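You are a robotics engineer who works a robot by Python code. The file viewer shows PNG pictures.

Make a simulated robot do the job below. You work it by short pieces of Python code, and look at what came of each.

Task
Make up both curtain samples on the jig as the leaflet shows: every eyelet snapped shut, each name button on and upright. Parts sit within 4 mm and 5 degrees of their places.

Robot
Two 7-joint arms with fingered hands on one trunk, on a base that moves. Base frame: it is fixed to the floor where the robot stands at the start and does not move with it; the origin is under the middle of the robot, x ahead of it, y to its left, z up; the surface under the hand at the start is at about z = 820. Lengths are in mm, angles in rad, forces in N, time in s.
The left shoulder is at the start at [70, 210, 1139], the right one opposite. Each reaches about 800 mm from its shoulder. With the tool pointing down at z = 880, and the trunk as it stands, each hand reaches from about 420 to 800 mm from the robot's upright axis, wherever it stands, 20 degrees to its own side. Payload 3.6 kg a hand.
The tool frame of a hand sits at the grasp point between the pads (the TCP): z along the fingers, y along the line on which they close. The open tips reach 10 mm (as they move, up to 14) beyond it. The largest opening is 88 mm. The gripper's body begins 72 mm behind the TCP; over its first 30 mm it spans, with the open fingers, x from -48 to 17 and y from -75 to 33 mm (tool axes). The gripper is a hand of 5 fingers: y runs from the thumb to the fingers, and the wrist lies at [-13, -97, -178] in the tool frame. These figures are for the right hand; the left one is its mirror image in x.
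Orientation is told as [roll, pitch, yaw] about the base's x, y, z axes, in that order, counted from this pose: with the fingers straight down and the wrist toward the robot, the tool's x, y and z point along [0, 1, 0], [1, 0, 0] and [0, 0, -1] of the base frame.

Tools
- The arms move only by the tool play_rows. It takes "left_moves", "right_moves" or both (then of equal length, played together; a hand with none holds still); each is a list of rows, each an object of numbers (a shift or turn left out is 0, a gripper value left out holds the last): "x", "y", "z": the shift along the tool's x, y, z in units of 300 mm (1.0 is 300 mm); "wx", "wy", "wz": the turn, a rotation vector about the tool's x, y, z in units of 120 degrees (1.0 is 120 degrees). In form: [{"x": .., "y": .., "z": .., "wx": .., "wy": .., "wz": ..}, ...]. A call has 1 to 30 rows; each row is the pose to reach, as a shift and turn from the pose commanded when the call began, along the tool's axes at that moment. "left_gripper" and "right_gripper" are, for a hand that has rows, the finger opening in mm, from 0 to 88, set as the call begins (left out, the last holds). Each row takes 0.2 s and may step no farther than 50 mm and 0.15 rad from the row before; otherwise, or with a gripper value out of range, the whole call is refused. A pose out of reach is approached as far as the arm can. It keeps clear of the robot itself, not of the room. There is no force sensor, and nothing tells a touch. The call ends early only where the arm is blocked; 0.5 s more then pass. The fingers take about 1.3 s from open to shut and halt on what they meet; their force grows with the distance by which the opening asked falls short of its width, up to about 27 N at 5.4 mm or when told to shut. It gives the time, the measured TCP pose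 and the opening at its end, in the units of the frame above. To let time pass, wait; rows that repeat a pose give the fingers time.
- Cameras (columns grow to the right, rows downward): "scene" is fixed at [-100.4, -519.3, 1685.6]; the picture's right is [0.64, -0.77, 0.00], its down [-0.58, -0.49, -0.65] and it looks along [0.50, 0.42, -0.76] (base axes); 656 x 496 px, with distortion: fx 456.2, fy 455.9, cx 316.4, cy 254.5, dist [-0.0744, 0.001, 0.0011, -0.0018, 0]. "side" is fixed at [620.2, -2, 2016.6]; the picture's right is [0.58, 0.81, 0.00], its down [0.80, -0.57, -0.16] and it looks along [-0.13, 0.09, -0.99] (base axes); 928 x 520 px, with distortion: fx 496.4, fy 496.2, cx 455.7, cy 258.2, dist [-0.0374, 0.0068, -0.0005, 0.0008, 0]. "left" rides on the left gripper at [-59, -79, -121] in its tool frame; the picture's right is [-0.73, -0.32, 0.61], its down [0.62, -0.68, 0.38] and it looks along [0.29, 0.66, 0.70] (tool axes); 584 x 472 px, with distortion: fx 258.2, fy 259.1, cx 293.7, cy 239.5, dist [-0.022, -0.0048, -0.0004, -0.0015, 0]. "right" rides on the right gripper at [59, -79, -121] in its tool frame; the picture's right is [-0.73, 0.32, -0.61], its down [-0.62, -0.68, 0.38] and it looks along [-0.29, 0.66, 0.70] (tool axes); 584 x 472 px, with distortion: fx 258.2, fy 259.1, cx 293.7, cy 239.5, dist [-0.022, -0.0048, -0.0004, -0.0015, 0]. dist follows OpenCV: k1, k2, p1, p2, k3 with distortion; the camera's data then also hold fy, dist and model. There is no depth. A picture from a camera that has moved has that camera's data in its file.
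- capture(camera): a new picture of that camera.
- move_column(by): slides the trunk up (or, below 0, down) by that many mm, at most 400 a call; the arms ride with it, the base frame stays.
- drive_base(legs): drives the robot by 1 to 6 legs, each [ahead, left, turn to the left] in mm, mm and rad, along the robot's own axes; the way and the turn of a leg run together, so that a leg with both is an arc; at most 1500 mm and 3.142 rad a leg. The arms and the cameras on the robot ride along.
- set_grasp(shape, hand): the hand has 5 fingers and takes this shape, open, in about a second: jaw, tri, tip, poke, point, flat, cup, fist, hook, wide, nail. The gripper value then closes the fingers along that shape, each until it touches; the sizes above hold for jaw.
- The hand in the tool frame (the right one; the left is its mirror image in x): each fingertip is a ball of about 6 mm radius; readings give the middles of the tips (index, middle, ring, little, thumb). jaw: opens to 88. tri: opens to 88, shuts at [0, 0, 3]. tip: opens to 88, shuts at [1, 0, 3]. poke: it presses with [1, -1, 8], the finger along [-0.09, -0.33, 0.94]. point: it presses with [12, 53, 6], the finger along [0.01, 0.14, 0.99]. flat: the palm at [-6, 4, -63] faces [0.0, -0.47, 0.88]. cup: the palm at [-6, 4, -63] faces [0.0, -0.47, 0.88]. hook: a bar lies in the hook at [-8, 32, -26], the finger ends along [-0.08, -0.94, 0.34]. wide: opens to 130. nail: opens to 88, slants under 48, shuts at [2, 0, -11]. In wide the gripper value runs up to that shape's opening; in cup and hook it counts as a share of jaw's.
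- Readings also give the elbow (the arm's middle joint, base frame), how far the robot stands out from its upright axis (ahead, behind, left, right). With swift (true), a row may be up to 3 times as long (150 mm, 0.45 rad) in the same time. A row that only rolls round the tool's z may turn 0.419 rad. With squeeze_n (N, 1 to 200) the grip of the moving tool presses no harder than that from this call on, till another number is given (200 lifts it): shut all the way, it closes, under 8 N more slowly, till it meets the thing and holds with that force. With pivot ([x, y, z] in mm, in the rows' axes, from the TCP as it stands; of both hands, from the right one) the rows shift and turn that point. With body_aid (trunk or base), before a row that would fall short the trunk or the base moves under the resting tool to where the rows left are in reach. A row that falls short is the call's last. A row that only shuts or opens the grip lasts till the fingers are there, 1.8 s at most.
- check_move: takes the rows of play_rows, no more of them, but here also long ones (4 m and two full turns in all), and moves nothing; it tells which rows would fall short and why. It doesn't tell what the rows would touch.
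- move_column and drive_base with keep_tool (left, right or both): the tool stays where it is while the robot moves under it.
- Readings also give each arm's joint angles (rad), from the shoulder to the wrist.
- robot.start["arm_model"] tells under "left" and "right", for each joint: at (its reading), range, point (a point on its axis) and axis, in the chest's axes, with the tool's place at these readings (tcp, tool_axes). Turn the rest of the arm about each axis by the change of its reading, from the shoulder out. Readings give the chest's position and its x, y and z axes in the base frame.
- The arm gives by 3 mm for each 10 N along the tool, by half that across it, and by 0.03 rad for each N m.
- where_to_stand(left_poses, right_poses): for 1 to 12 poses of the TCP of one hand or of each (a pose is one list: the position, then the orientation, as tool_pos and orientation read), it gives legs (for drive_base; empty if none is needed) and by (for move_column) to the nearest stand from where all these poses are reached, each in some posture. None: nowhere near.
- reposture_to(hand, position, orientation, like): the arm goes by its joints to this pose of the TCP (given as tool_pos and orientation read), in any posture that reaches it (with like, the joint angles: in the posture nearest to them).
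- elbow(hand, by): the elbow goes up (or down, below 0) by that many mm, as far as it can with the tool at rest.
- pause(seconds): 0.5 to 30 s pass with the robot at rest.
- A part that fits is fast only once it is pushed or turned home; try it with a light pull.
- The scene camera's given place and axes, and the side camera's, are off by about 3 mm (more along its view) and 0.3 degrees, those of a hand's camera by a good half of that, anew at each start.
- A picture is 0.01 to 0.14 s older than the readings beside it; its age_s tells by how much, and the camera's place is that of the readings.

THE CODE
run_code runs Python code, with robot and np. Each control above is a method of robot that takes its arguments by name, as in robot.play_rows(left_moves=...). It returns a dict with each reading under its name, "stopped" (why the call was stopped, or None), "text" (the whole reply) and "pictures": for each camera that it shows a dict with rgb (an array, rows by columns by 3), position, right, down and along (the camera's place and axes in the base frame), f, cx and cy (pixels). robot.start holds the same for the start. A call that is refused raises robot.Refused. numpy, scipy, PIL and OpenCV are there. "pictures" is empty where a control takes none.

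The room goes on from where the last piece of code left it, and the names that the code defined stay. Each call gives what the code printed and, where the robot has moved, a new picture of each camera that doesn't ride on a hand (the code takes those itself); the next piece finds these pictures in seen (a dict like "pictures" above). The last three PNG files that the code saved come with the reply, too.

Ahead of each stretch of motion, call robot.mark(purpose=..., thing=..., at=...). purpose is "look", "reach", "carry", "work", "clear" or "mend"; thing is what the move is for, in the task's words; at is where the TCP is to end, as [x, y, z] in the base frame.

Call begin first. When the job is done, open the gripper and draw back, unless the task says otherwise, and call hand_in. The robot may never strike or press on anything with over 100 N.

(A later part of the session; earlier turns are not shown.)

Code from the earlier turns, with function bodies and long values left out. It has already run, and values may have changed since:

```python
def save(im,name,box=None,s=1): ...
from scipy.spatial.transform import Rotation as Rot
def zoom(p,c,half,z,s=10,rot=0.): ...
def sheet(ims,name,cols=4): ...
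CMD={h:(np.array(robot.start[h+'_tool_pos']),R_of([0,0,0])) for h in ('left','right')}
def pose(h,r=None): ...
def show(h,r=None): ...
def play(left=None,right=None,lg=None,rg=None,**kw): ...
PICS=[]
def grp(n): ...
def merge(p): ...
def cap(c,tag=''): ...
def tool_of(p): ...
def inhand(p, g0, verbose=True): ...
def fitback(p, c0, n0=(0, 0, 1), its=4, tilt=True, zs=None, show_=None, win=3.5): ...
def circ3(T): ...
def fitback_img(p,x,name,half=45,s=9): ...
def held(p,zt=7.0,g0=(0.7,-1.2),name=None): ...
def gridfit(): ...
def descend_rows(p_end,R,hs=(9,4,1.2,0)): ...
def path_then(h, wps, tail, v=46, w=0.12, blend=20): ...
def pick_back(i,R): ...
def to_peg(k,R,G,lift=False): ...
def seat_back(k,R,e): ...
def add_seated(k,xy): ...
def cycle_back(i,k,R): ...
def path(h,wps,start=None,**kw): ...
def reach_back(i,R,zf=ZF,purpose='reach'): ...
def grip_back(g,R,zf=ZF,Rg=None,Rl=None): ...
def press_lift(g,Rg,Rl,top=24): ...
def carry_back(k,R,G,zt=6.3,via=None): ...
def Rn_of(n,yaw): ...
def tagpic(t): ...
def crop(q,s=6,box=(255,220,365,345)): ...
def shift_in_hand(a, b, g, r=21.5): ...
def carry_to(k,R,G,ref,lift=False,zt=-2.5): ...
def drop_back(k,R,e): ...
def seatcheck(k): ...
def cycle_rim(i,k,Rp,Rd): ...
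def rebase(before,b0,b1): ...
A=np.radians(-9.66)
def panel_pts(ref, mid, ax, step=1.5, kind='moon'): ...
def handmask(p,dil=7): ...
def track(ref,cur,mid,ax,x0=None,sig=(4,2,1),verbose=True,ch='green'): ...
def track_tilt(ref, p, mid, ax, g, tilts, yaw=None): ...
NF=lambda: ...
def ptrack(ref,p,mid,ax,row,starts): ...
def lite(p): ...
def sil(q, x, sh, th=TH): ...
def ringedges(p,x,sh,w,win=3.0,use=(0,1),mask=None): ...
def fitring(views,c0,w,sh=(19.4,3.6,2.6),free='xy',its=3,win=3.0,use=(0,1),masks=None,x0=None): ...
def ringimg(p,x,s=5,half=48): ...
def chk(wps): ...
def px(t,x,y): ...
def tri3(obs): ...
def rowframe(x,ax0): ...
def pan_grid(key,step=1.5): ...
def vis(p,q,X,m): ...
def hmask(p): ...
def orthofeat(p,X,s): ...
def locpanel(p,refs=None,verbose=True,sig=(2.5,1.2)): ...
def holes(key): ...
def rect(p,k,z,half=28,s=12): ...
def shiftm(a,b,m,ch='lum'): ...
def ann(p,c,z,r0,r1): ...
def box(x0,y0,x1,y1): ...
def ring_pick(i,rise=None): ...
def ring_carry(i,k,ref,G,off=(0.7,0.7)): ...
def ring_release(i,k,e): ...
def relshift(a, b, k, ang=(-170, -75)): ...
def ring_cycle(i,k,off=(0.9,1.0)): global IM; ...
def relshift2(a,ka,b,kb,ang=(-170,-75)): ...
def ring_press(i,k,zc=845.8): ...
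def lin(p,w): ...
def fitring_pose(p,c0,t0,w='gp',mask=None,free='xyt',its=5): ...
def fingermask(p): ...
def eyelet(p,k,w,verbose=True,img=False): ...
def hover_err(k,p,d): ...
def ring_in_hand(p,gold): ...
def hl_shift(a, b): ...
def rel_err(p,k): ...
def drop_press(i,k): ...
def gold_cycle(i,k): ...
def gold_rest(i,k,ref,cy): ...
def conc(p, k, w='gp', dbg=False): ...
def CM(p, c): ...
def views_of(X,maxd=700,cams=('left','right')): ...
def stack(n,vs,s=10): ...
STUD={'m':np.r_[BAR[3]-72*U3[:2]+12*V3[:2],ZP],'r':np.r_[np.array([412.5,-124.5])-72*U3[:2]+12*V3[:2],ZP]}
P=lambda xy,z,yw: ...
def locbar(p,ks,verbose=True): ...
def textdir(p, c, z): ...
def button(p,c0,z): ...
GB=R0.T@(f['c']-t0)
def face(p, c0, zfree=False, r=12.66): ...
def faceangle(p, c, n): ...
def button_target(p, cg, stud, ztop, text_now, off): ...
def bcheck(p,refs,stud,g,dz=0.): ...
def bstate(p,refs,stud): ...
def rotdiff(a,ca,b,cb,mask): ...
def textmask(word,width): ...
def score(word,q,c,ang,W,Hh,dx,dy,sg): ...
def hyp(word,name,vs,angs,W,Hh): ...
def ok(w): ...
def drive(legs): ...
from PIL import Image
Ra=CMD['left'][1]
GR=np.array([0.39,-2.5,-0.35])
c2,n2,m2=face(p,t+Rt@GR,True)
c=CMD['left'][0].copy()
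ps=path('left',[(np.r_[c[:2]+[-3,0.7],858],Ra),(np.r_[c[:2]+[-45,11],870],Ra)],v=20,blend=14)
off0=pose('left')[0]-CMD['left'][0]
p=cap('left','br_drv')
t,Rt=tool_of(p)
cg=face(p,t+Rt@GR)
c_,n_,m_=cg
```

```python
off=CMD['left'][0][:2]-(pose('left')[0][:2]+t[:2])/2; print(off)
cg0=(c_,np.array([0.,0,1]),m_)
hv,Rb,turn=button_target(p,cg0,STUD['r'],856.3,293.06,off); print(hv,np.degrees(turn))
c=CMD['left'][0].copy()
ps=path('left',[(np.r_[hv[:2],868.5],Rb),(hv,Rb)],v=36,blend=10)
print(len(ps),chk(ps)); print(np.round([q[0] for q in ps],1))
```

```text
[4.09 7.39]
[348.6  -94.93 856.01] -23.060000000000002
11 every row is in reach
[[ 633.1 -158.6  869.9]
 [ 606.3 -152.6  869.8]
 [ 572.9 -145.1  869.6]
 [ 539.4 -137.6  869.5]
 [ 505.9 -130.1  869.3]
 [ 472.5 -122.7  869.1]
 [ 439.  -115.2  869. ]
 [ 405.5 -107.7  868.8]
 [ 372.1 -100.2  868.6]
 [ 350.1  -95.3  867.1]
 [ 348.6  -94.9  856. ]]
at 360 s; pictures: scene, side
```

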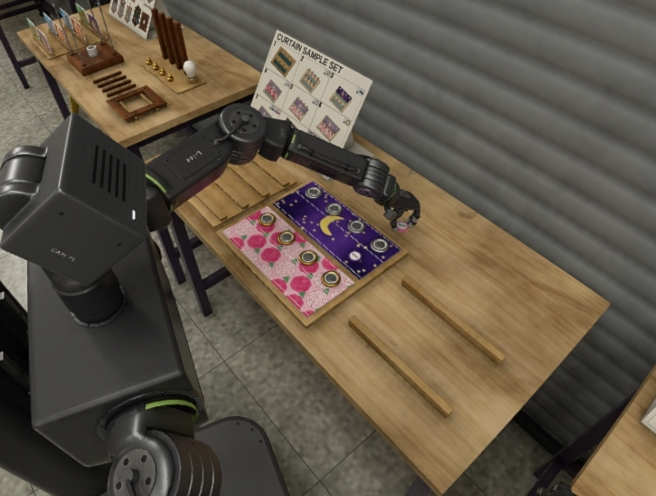

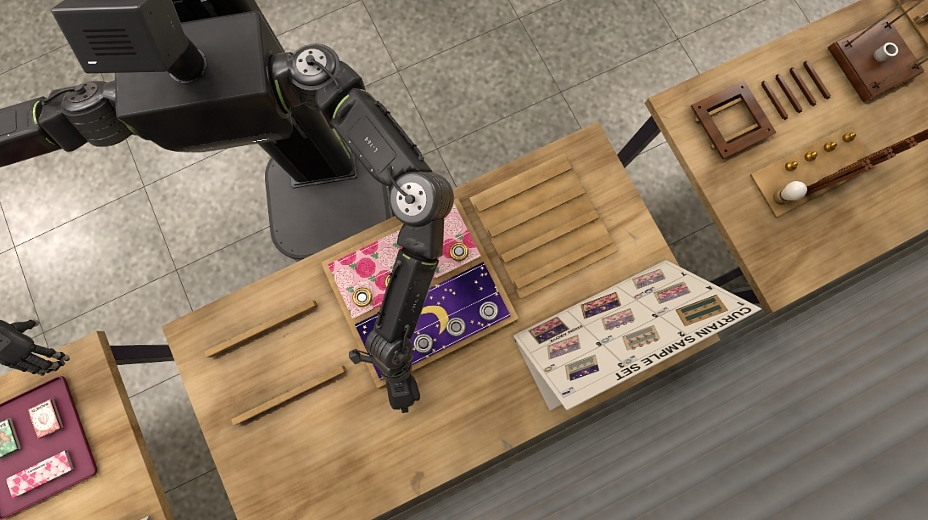

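```python
ps=ps[:-1]+[(hv+[0,0,5.0],Rb),(hv+[0,0,1.2],Rb),(hv,Rb)]
robot.mark(purpose='carry',thing='ROSE name button',at=[344.5,-102.3,856.0])
r=play(left=ps); show('left')
refsR=[tagpic('rprs6'),tagpic('rprs7'),tagpic('rprs5')]
p=cap('left','br_over')
GR2=np.array([0.9,-1.9,-0.34])
d,n_,a=bcheck(p,refsR,STUD['r'],GR2,0.0)
save(p['rgb'],'/tmp/a.png',s=2)
sheet([crop(tagpic('br_drv')),crop(p)],'/tmp/b.png',2)
```

```text
left [345.2, -102.5, 856.8] [0.004, -0.029, -0.852] grip 26.5 cmd [348.6 -94.9 856. ] q [1.595, 1.159, -2.131, 2.443, 0.454, -0.93, 1.304] t 364.4 stop None
   tips [[-7.7, 16.1, 3.3], [6.4, 16.8, 2.3], [20.8, -5.3, -49.6], [30.8, -7.2, -54.8], [0.0, -23.1, 2.4]] chest [-81.3, -87.1, 1153.9]
panloc n 1632 cc 0.89 e [-0.1   0.67 -1.37 -0.59  1.95  2.08] tool [ 344.6  -102.13  855.83] off [-4.   -7.2  -0.18]
top [344.07 -99.91 856.12] in tool [ 1.06 -2.01 -0.34] n [ 0.03 -0.    1.  ] mad 0.05 bottom - stud [-0.13  0.38  6.42] text 90.7
at 364 s; pictures: scene, side, a.png, b.png
```

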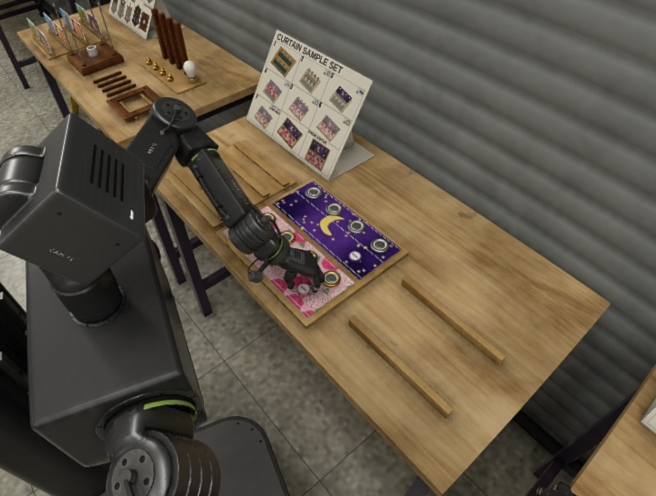

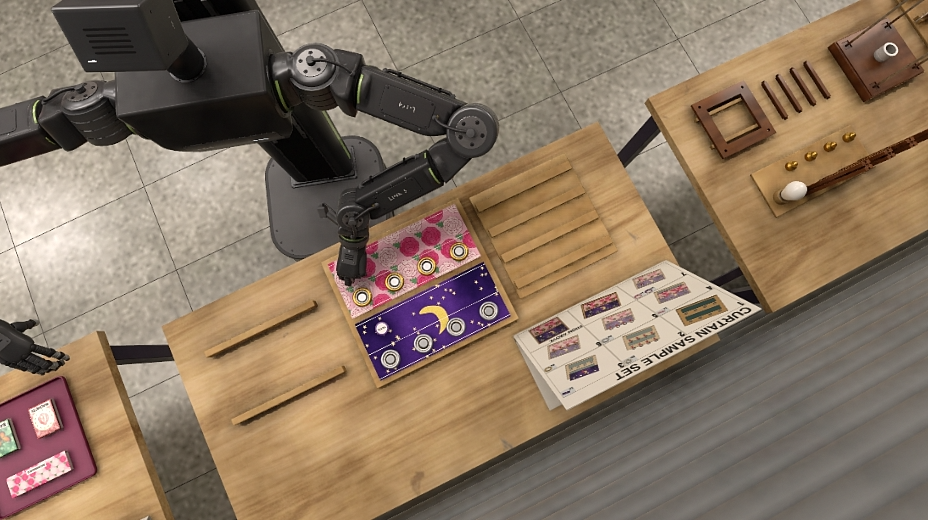

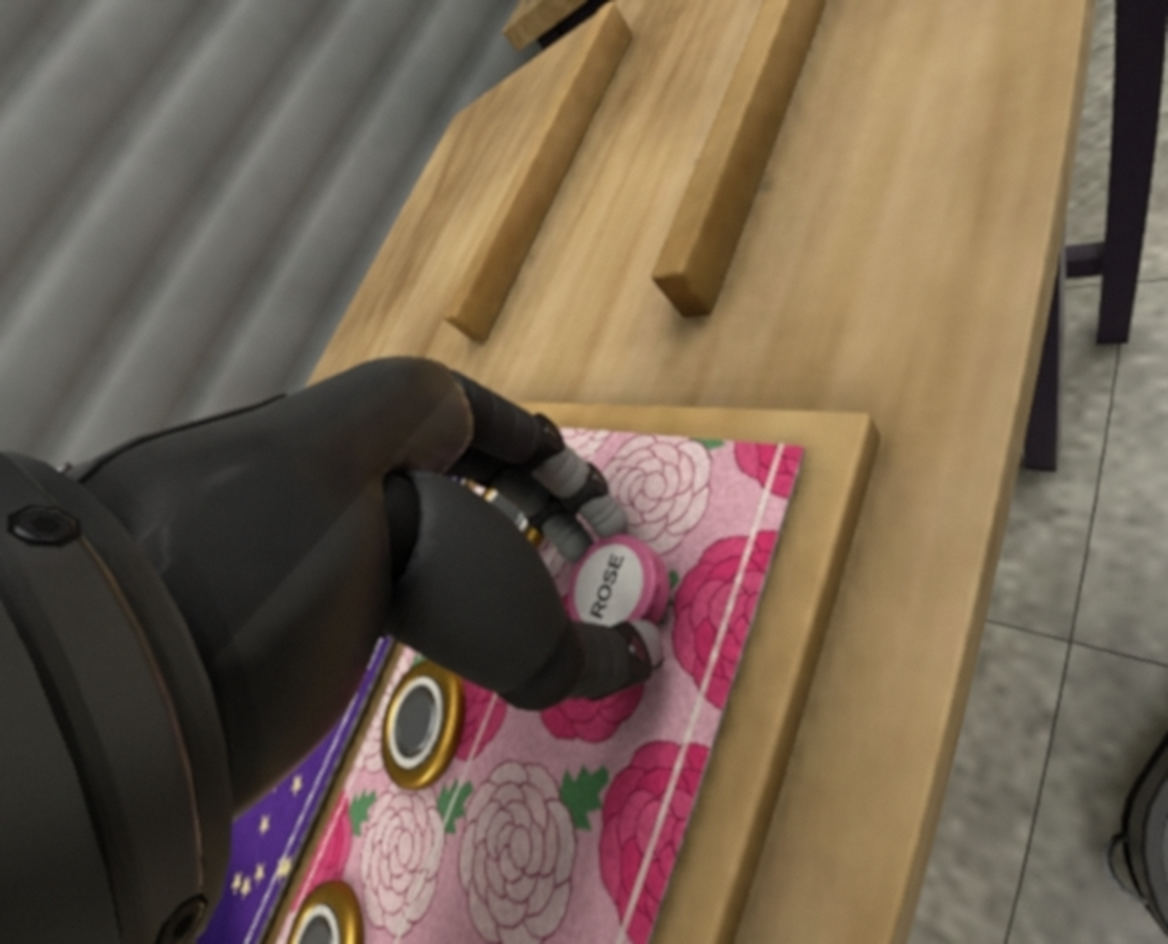

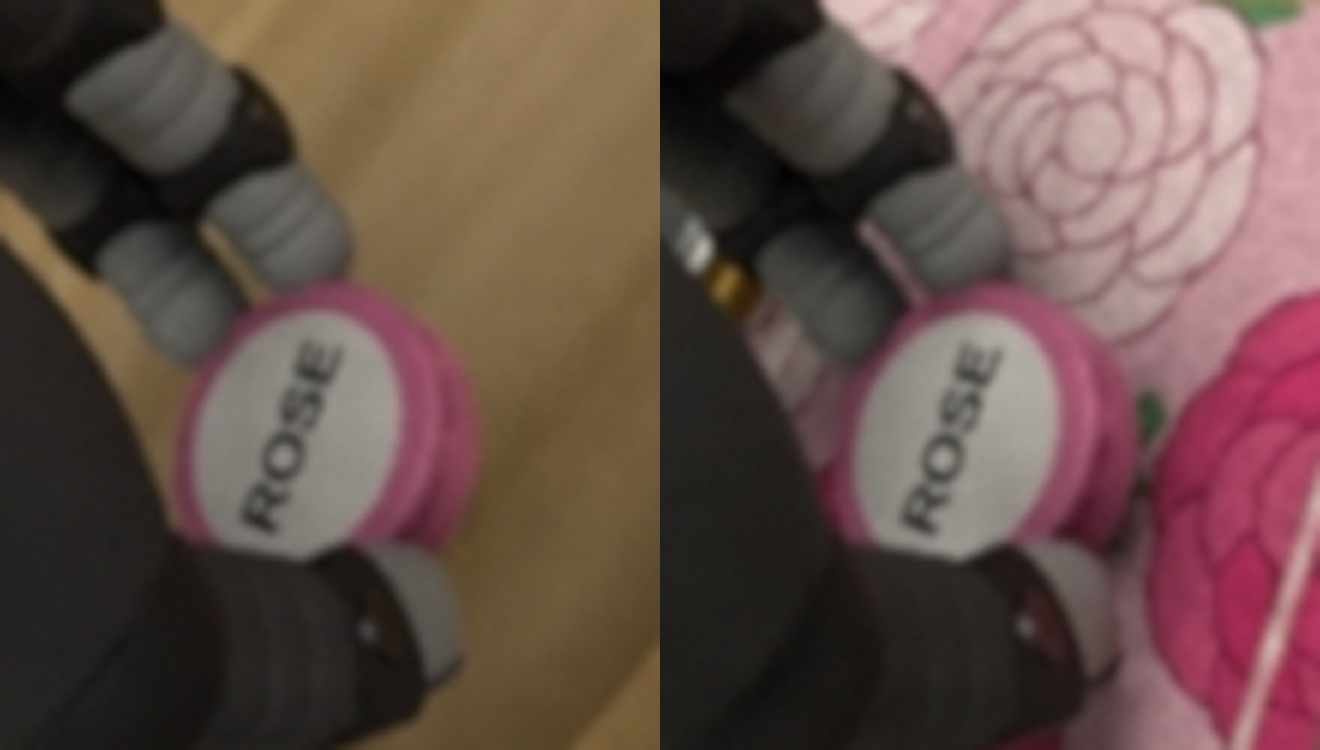

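```python
c=CMD['left'][0].copy(); tg=c+[0.0,-0.35,-6.3]
robot.mark(purpose='carry',thing='ROSE name button',at=[344.6,-102.4,849.7])
r=play(left=[(np.r_[tg[:2],tg[2]+h],Rb) for h in (4.8,3.0,1.4,0.4,0)]); show('left')
p=cap('left','br_down')
d,n_,a=bcheck(p,refsR,STUD['r'],GR2,0.0)
sheet([crop(tagpic('br_over')),crop(p)],'/tmp/b.png',2)
```

```text
left [343.9, -102.1, 850.9] [0.004, -0.029, -0.852] grip 26.7 cmd [348.6 -95.3 849.7] q [1.574, 1.152, -2.131, 2.429, 0.429, -0.923, 1.312] t 365.6 stop None
   tips [[-7.7, 16.1, 3.3], [6.4, 16.8, 2.3], [20.8, -5.3, -49.6], [30.8, -7.2, -54.8], [0.0, -23.1, 2.4]] chest [-81.4, -87.1, 1153.9]
panloc n 1295 cc 0.89 e [ 0.18 -0.16 -1.19  0.88  0.6  -0.77] tool [ 344.94 -102.59  849.76] off [-3.65 -7.31  0.06]
top [ 344.43 -100.4   850.06] in tool [ 1.05 -1.97 -0.34] n [ 0.02 -0.    1.  ] mad 0.06 bottom - stud [ 0.3  -0.08  0.36] text 90.5
at 366 s; pictures: scene, side, b.png
```

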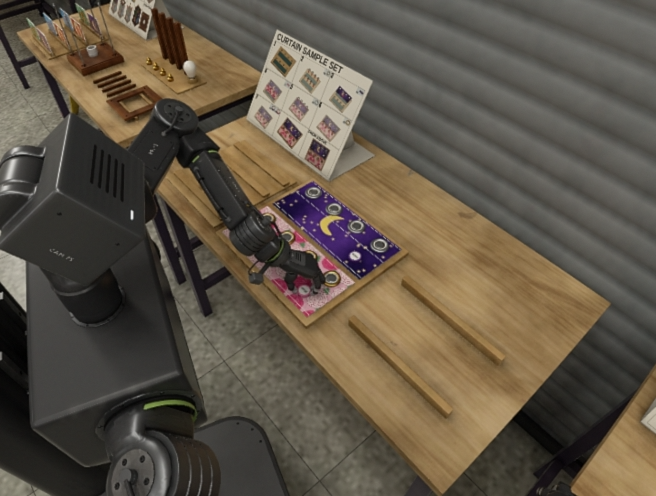

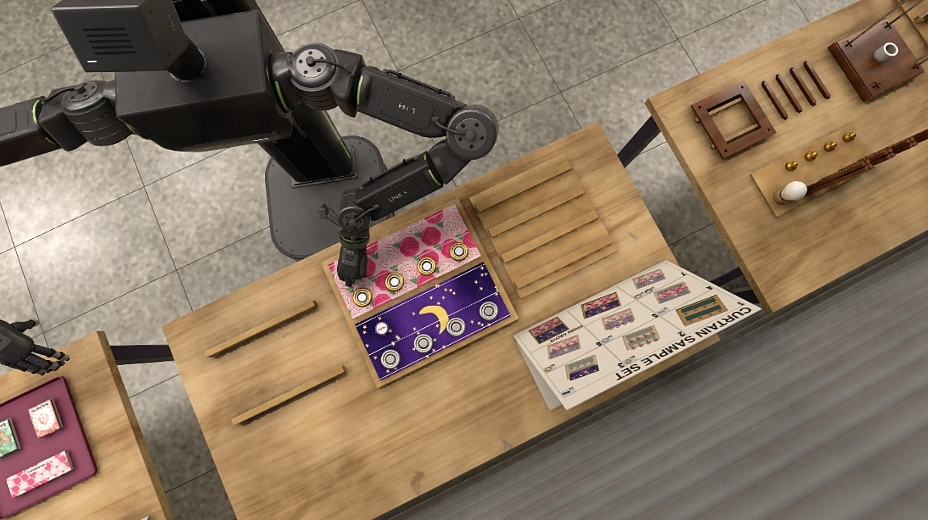

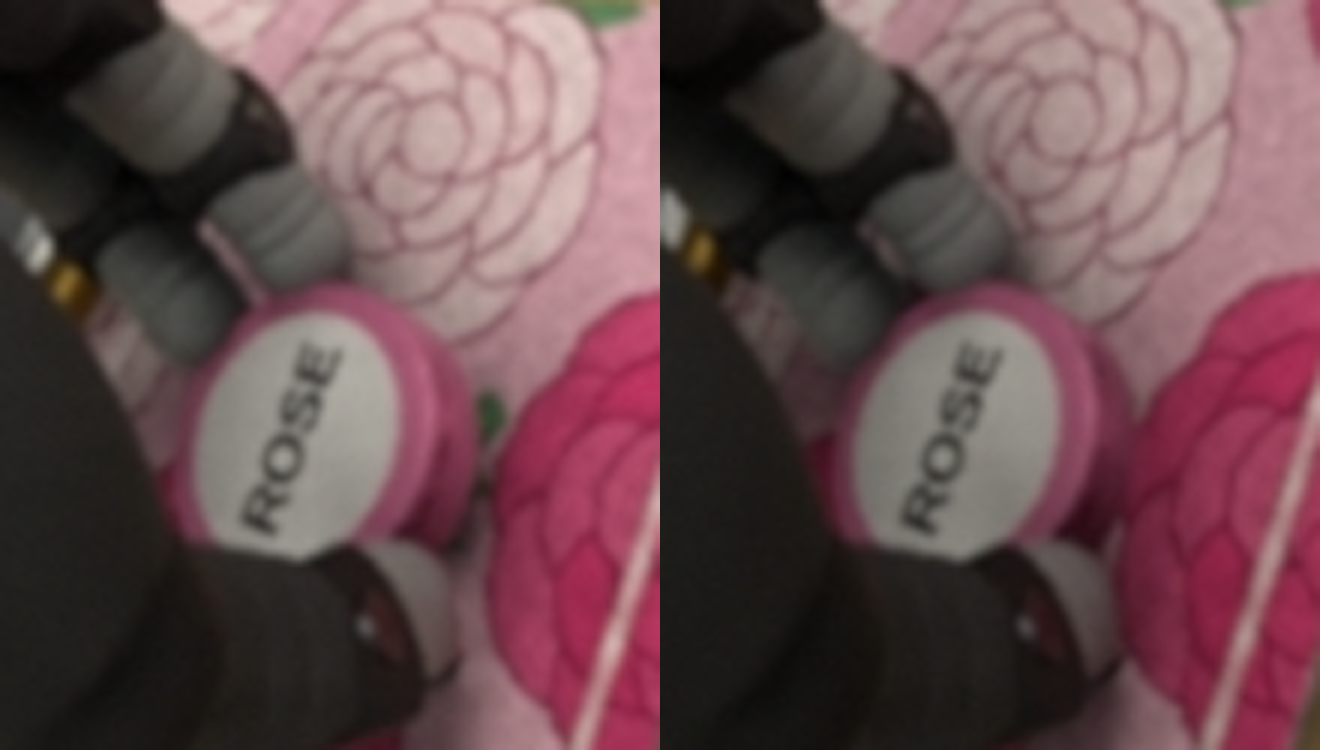

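```python
c=CMD['left'][0].copy()
pc=STUD['r'][:2]+[3.7,7.3]+(Rb@np.array([0.4,-0.9,0]))[:2]; print(pc)
robot.mark(purpose='clear',thing='ROSE name button',at=[343.5,-99.5,862.0])
rows=[(c,Rb),(c+[0,0,3],Rb),(np.r_[(c[:2]+pc)/2,857.5],Rb),(np.r_[pc,861.0],Rb),(np.r_[pc,862.0],Rb)]
r=play(left=rows,lg=42); show('left')
p=cap('left','br_rel'); c_,n_,a=bstate(p,refsR,STUD['r'])
t,Rt=tool_of(p); print('in tool',Rt.T@(c_-t))
pm=tagpic('bm_rel'); tm,Rm=tool_of(pm); print('moon in tool',Rm.T@(STUD['m']+[0,0,8]-tm))
sheet([crop(tagpic('br_down')),crop(p)],'/tmp/b.png',2)
```

```text
[347.35 -92.05]
left [343.2, -100.0, 861.5] [0.003, -0.029, -0.855] grip 42.6 cmd [347.3 -92.  862. ] q [1.604, 1.178, -2.124, 2.457, 0.469, -0.932, 1.283] t 367.7 stop None
   tips [[-6.8, 27.0, 3.5], [6.7, 27.2, 4.1], [20.9, -5.5, -47.1], [31.2, -7.1, -52.1], [0.6, -27.9, 2.7]] chest [-81.3, -87.1, 1153.9]
panloc n 1698 cc 0.88 e [ 0.05  0.44 -1.41  0.45  0.8   1.26] tool [343.4  -99.39 860.2 ] off [-3.94 -7.34 -1.8 ]
button - stud [ 0.59 -0.28  8.  ] n [ 0.   -0.01  1.  ] mad 0.06 text 90.7 | free height [ 1.9  -0.66  6.23]
in tool [ 0.03  1.34 10.54]
moon in tool [-0.73 -1.77 12.05]
at 368 s; pictures: scene, side, b.png
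```

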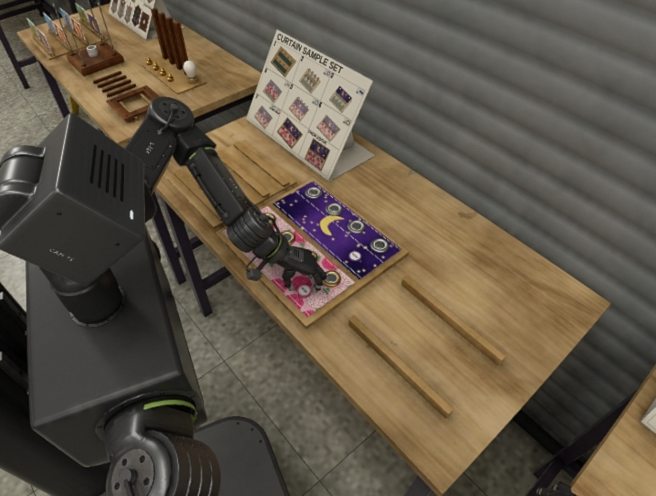

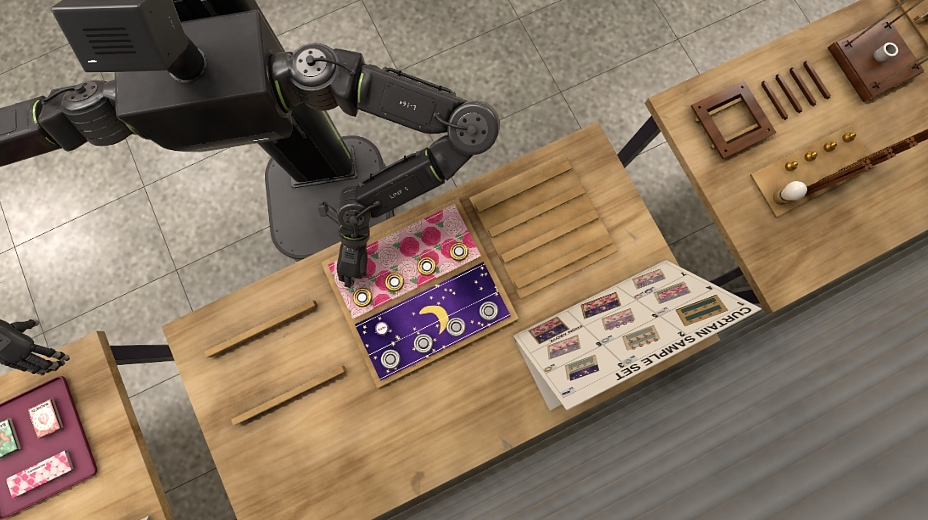

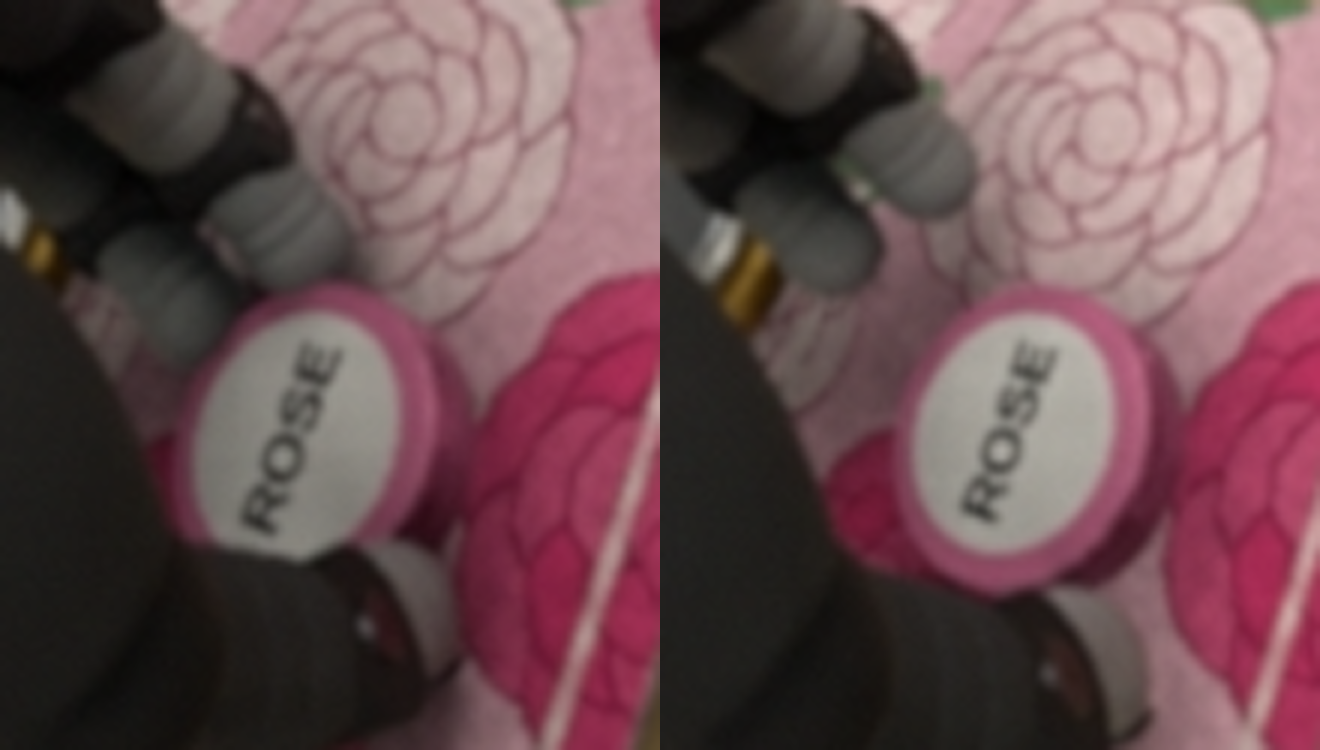

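```python
pc2=pc+[0.1,-0.1]
robot.mark(purpose='work',thing='ROSE name button',at=[343.5,-99.5,857.5])
zs=(863.6,863.6,863.0,861.5,859,856,852,849,848.2,848.2,848.2,855,865,874,878)
r=play(left=[(np.r_[pc2,z],Rb) for z in zs],lg=3,squeeze_n=30); show('left')
p=cap('left','br_prs'); c_,n_,a=bstate(p,refsR,STUD['r'])
sheet([crop(tagpic('br_rel')),crop(p,box=(275,220,385,345))],'/tmp/b.png',2)
```

```text
left [343.7, -98.1, 878.0] [0.002, -0.022, -0.854] grip 4.5 cmd [347.4 -92.1 878. ] q [1.639, 1.199, -2.091, 2.484, 0.553, -0.956, 1.241] t 371.3 stop None
   tips [[-7.8, 8.2, 2.0], [6.6, 8.0, 4.4], [21.4, -6.3, -45.6], [31.2, -7.1, -52.1], [-0.7, -8.2, 1.8]] chest [-81.2, -87.1, 1153.9]
panloc n 2463 cc 0.88 e [-1.12  0.27 -1.26 -0.16 -1.48 -1.15] tool [342.58 -98.7  876.97] off [-4.86 -6.55 -1.03]
button - stud [ 0.15 -0.32  8.  ] n [0.01 0.   1.  ] mad 0.06 text 90.9 | free height [ 0.97 -0.51  6.79]
at 371 s; pictures: scene, side, b.png
```

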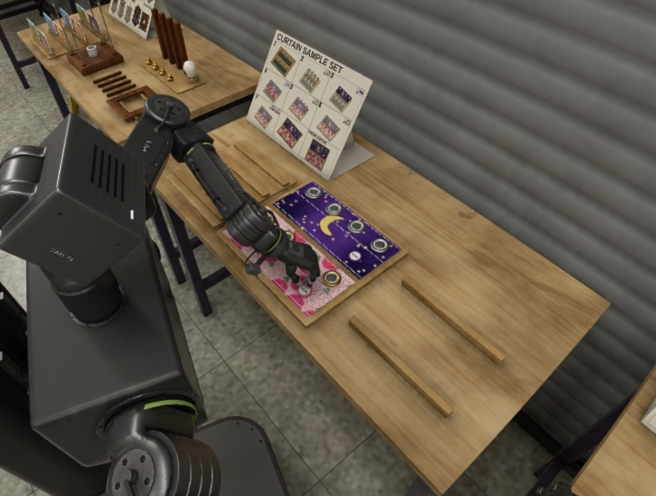

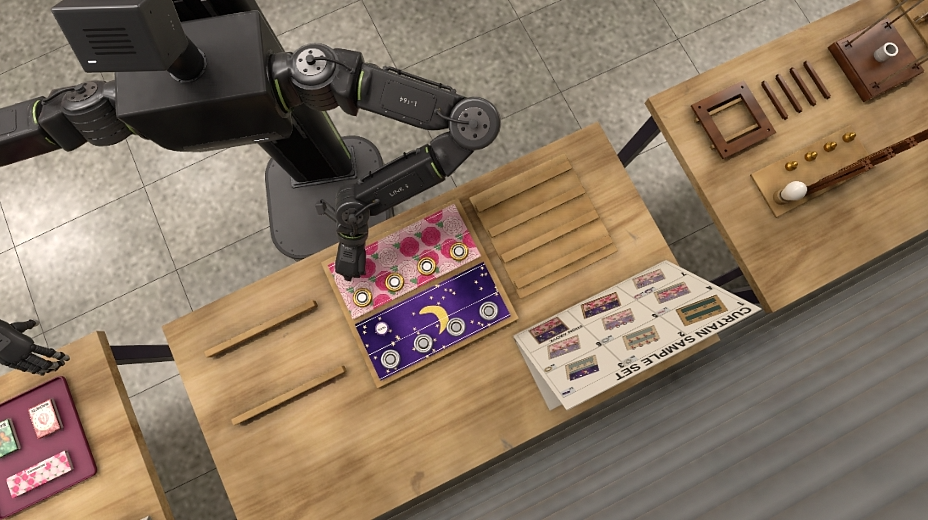

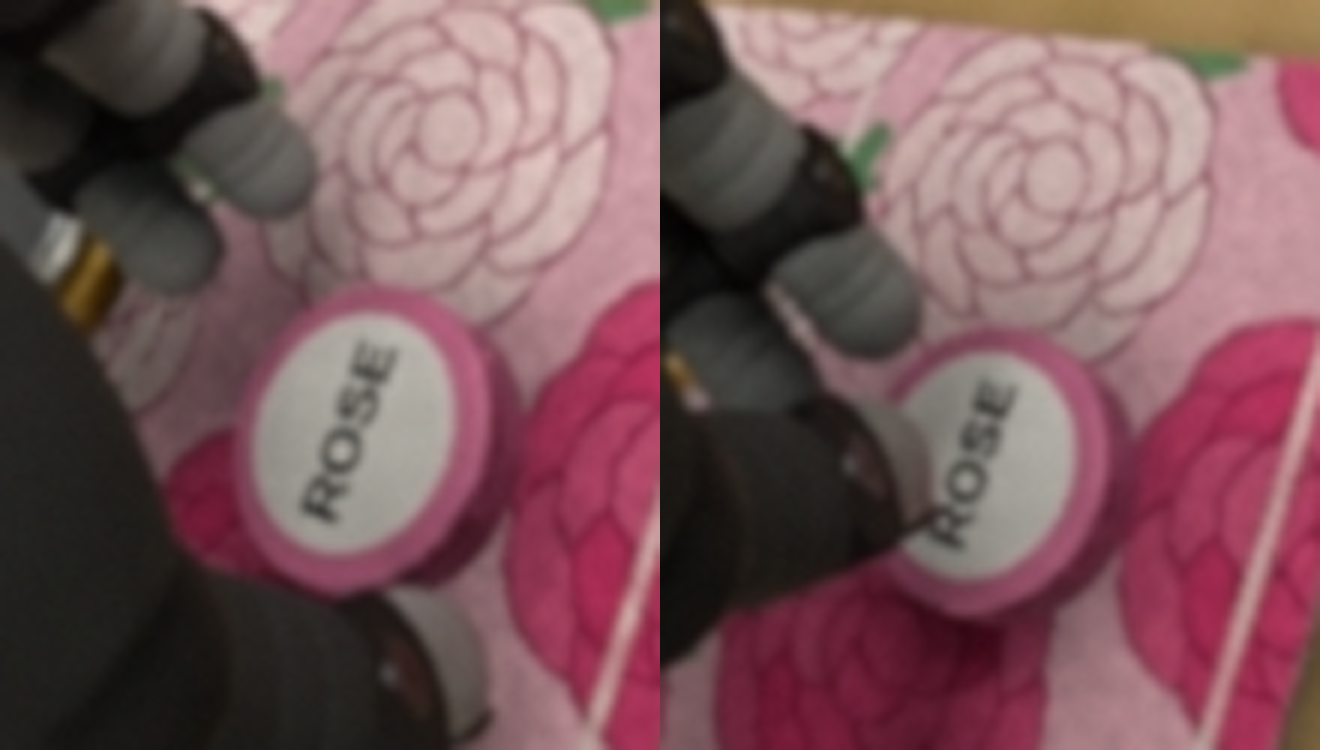

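```python
s=cap('scene','s_end0'); d=cap('side','d_end0')
save(s['rgb'],'/tmp/a.png',box=(238,22,385,190),s=7)
im=Image.fromarray(d['rgb']).crop((505,250,770,415)).rotate(180).resize((265*5,165*5),Image.LANCZOS); im.save('/tmp/b.png')
print([ (q.get('tag')) for q in PICS[:40]] if isinstance(PICS,list) else list(PICS)[:40])
import glob; print(sorted(glob.glob('/tmp/*.png'))[:80])
```

```text
['', 'park', 'b0hover', 'b0low', 'b0low2', 'park2', 'b0at', 'b0at2', 'b0grip', 'p4hover', 'b0again', 'b0grip2', 'b0lift', 'b0put', 'b0grip3', 'w', 'p4at', 'fallen', 'fallen2', 'fallen3', 'fallen4', 'lift2', 'p4hov2', 'p4seat', 'at6', 'grip6', 'lift6', 'hov5', 'seat5', 'seat5b', 'w2', '', 'at2', 'grip2', 'hov6', '', '', 'at2', 'grip2b', 'grip2c']
['/tmp/a.png', '/tmp/b.png']
at 371 s; pictures: a.png, b.png
```

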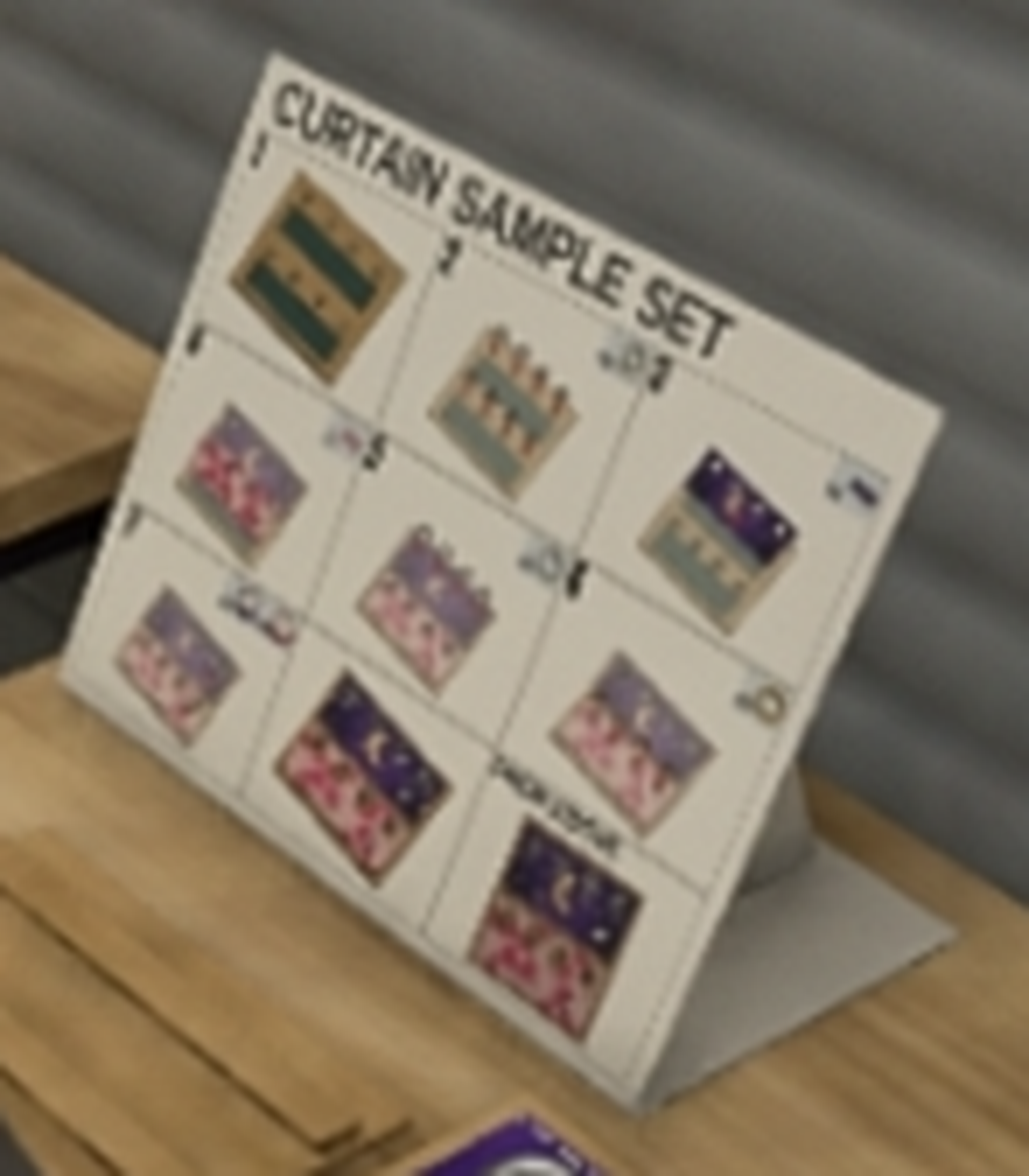

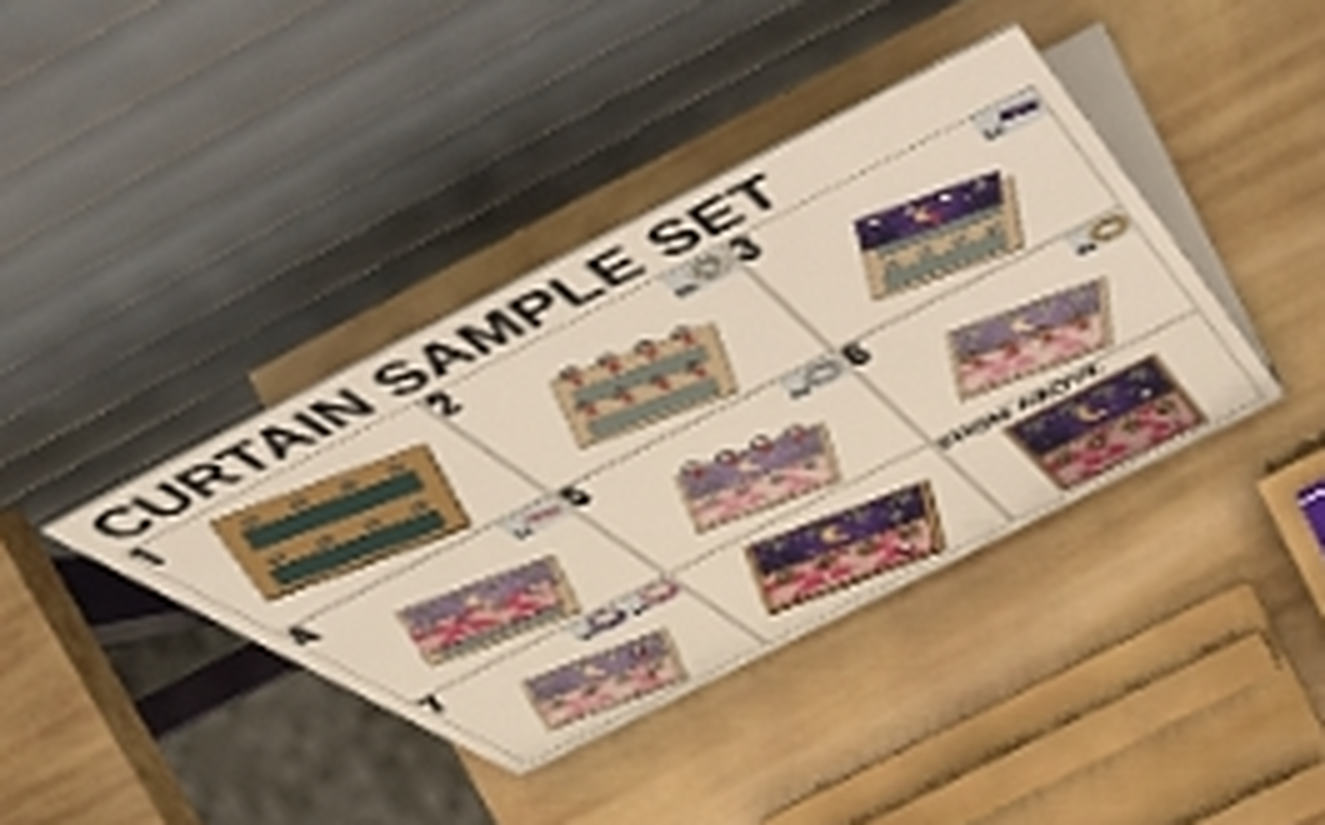

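```python
import copy
for key,a_,b_ in (('r','br_rel','br_prs'),('m','bm_rel','bm_prs')):
    pa,pb=tagpic(a_),tagpic(b_)
    ca,na,ma=face(pa,STUD[key]+[0,0,8.0])
    pb2=dict(pb); pb2['e']=pb['e'].copy()
    locpanel(pb2,refs=[pa])
    cb,nb,mb=face(pb2,STUD[key]+[0,0,8.0])
    print(key,'before',ca-STUD[key],na,'after',cb-STUD[key],nb,'shift',cb-ca)
sheet([zoom(lite(tagpic(k)),STUD['r'],35,849.7,8) for k in ('rprs7','br_rel','br_prs')]+[zoom(lite(tagpic(k)),STUD['m'],35,849.7,8) for k in ('bm_down','bm_rel','bm_prs')],'/tmp/a.png',3)
```

```text
panloc n 1746 cc 0.99 e [-1.19  0.24 -1.03 -0.02  0.13 -1.39] tool [342.52 -98.72 877.2 ] off [-4.92 -6.58 -0.8 ]
r before [ 0.59 -0.28  8.  ] [ 0.   -0.01  1.  ] after [ 0.22 -0.36  8.  ] [0. 0. 1.] shift [-0.37 -0.08  0.  ]
panloc n 1594 cc 0.98 e [-0.5  -0.71 -0.57 -0.58 -0.38 -3.3 ] tool [ 500.57 -126.62  876.53] off [153.13 -34.48  -1.47]
m before [0.54 0.25 8.  ] [-0.02 -0.    1.  ] after [0.21 0.04 8.  ] [-0.01 -0.02  1.  ] shift [-0.33 -0.2   0.  ]
Traceback (most recent call last):
  File "code175", line 9, in <module>
    sheet([zoom(lite(tagpic(k)),STUD['r'],35,849.7,8) for k in ('rprs7','br_rel','br_prs')]+[zoom(lite(tagpic(k)),STUD['m'],35,849.7,8) for k in ('bm_down','bm_rel','bm_prs')],'/tmp/a.png',3)
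           ~~~~^^^^^^^^^^^^^^^^^^^^^^^^^^^^^^^^^^^^^^
  File "code9", line 7, in zoom
    return cv2.remap(p['rgb'],uv[...,0],uv[...,1],cv2.INTER_CUBIC)
                     ~^^^^^^^
KeyError: 'rgb'
at 371 s; pictures: none, as the robot has not moved
```

```python
tg=np.array([348.4,-95.0,849.9]); c=CMD['left'][0].copy()
zs=(876.5,873,867,860.5,855,851.8,850.3,849.9)
rows=[(np.r_[c[:2]+(tg[:2]-c[:2])*min(1,(i+1)/4),z],Rb) for i,z in enumerate(zs)]
robot.mark(purpose='reach',thing='ROSE name button (light test pull)',at=[344.6,-102.3,850.0])
r=play(left=rows,lg=42); show('left')
p=cap('left','bp_at'); c_,n_,a=bstate(p,refsR,STUD['r'])
t,Rt=tool_of(p); print('in tool',Rt.T@(c_-t))
sheet([crop(tagpic('br_down')),crop(p)],'/tmp/b.png',2)
```

```text
left [344.1, -102.7, 851.0] [0.002, -0.022, -0.854] grip 41.6 cmd [348.4 -95.  849.9] q [1.564, 1.152, -2.121, 2.429, 0.435, -0.927, 1.307] t 373.1 stop None
   tips [[-7.4, 26.6, 2.5], [6.8, 27.0, 2.8], [21.4, -6.3, -45.6], [31.2, -7.1, -52.1], [-0.2, -27.4, 2.1]] chest [-81.6, -85.1, 1153.5]
panloc n 1271 cc 0.85 e [-0.7   0.55 -1.07  0.7   0.02 -2.56] tool [ 343.41 -101.57  849.13] off [-4.99 -6.57 -0.77]
button - stud [ 0.11 -0.28  8.  ] n [ 0.01 -0.    1.  ] mad 0.09 text 90.5 | free height [ 1.26 -0.54  6.58]
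in tool [ 1.14 -0.32 -0.58]
at 373 s; pictures: scene, side, b.png
```

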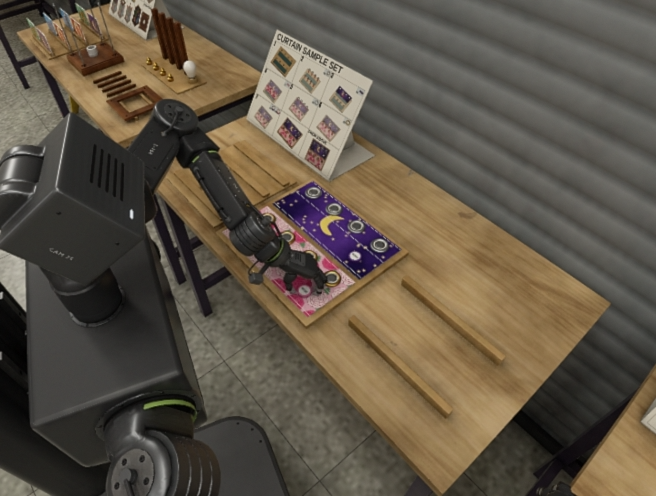

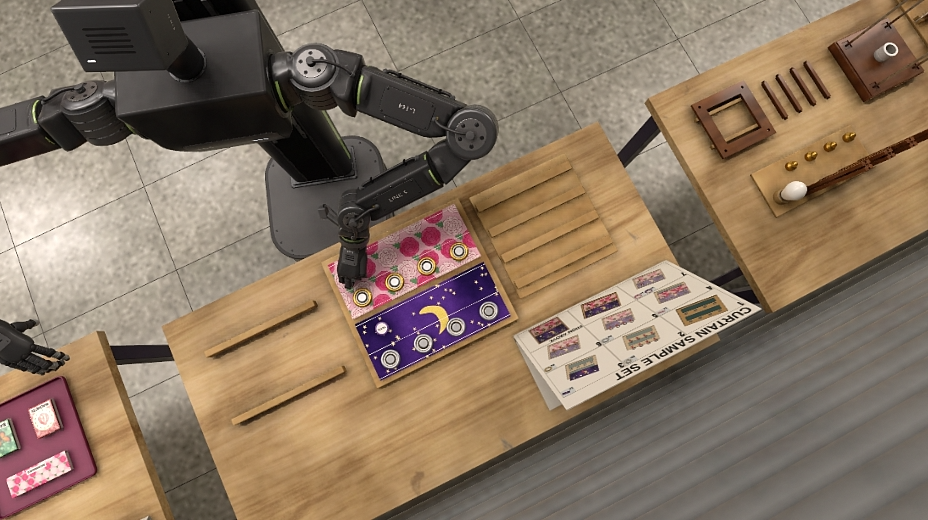

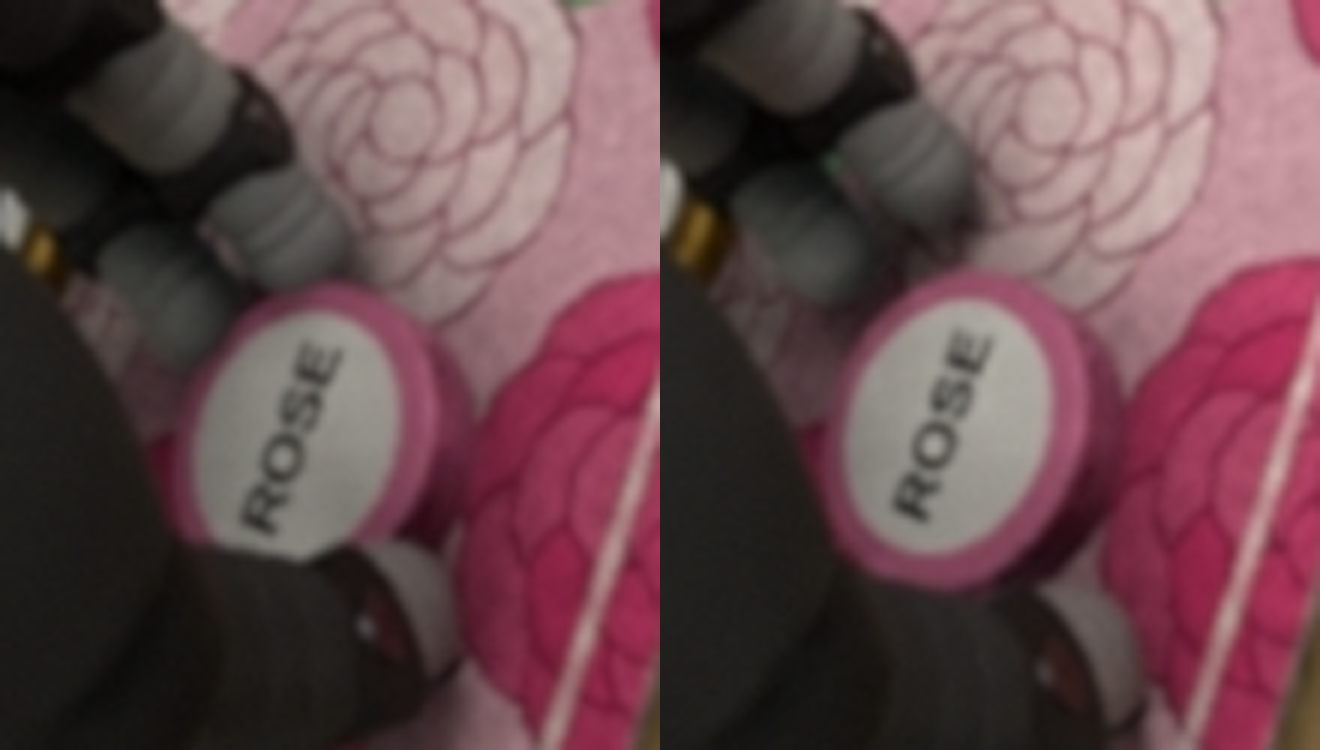

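```python
c=CMD['left'][0].copy()
robot.mark(purpose='work',thing='ROSE name button (light test pull)',at=[343.5,-101.6,853.0])
r=play(left=[(c,Rb)],lg=25.5,squeeze_n=3); show('left')
p0=cap('left','bp_0')
r=play(left=[(c+[0,0,h],Rb) for h in (1.2,2.6,3.8,4.4)]); show('left')
p1=cap('left','bp_1')
for q in (p0,p1):
    t,Rt=tool_of(q); c_,n_,m_=face(q,t+Rt@np.array([1.1,-0.5,-0.55])); print(t,'in tool',Rt.T@(c_-t),n_,m_)
sheet([crop(p0),crop(p1)],'/tmp/b.png',2)
bx=(200,180,460,420)
sheet([crop(p0,3,bx),crop(p1,3,bx)],'/tmp/a.png',2)
```

```text
left [344.0, -102.8, 851.4] [0.001, -0.021, -0.854] grip 27.7 cmd [348.4 -95.  849.9] q [1.566, 1.152, -2.121, 2.429, 0.442, -0.927, 1.304] t 374.7 stop None
   tips [[-6.8, 17.6, 3.1], [6.9, 18.7, 3.2], [20.9, -6.3, -50.0], [29.9, -6.5, -54.9], [0.1, -21.5, 3.3]] chest [-81.9, -85.1, 1153.5]
left [343.5, -102.6, 853.7] [0.002, -0.023, -0.854] grip 28.5 cmd [348.4 -95.  854.3] q [1.573, 1.155, -2.115, 2.438, 0.45, -0.934, 1.302] t 375.8 stop None
   tips [[-6.8, 17.6, 3.1], [6.9, 18.7, 3.2], [20.5, -4.5, -51.6], [30.9, -5.7, -56.9], [0.6, -21.8, 1.8]] chest [-81.4, -85.1, 1153.4]
[ 344.13 -103.05  851.09] in tool [ 1.31 -0.65 -0.55] [0.01 0.02 1.  ] 0.07803344998818584
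[ 343.51 -102.3   853.84] in tool [ 1.56 -0.81 -0.56] [0.02 0.02 1.  ] 0.06472627176832013
at 376 s; pictures: scene, side, b.png, a.png
```

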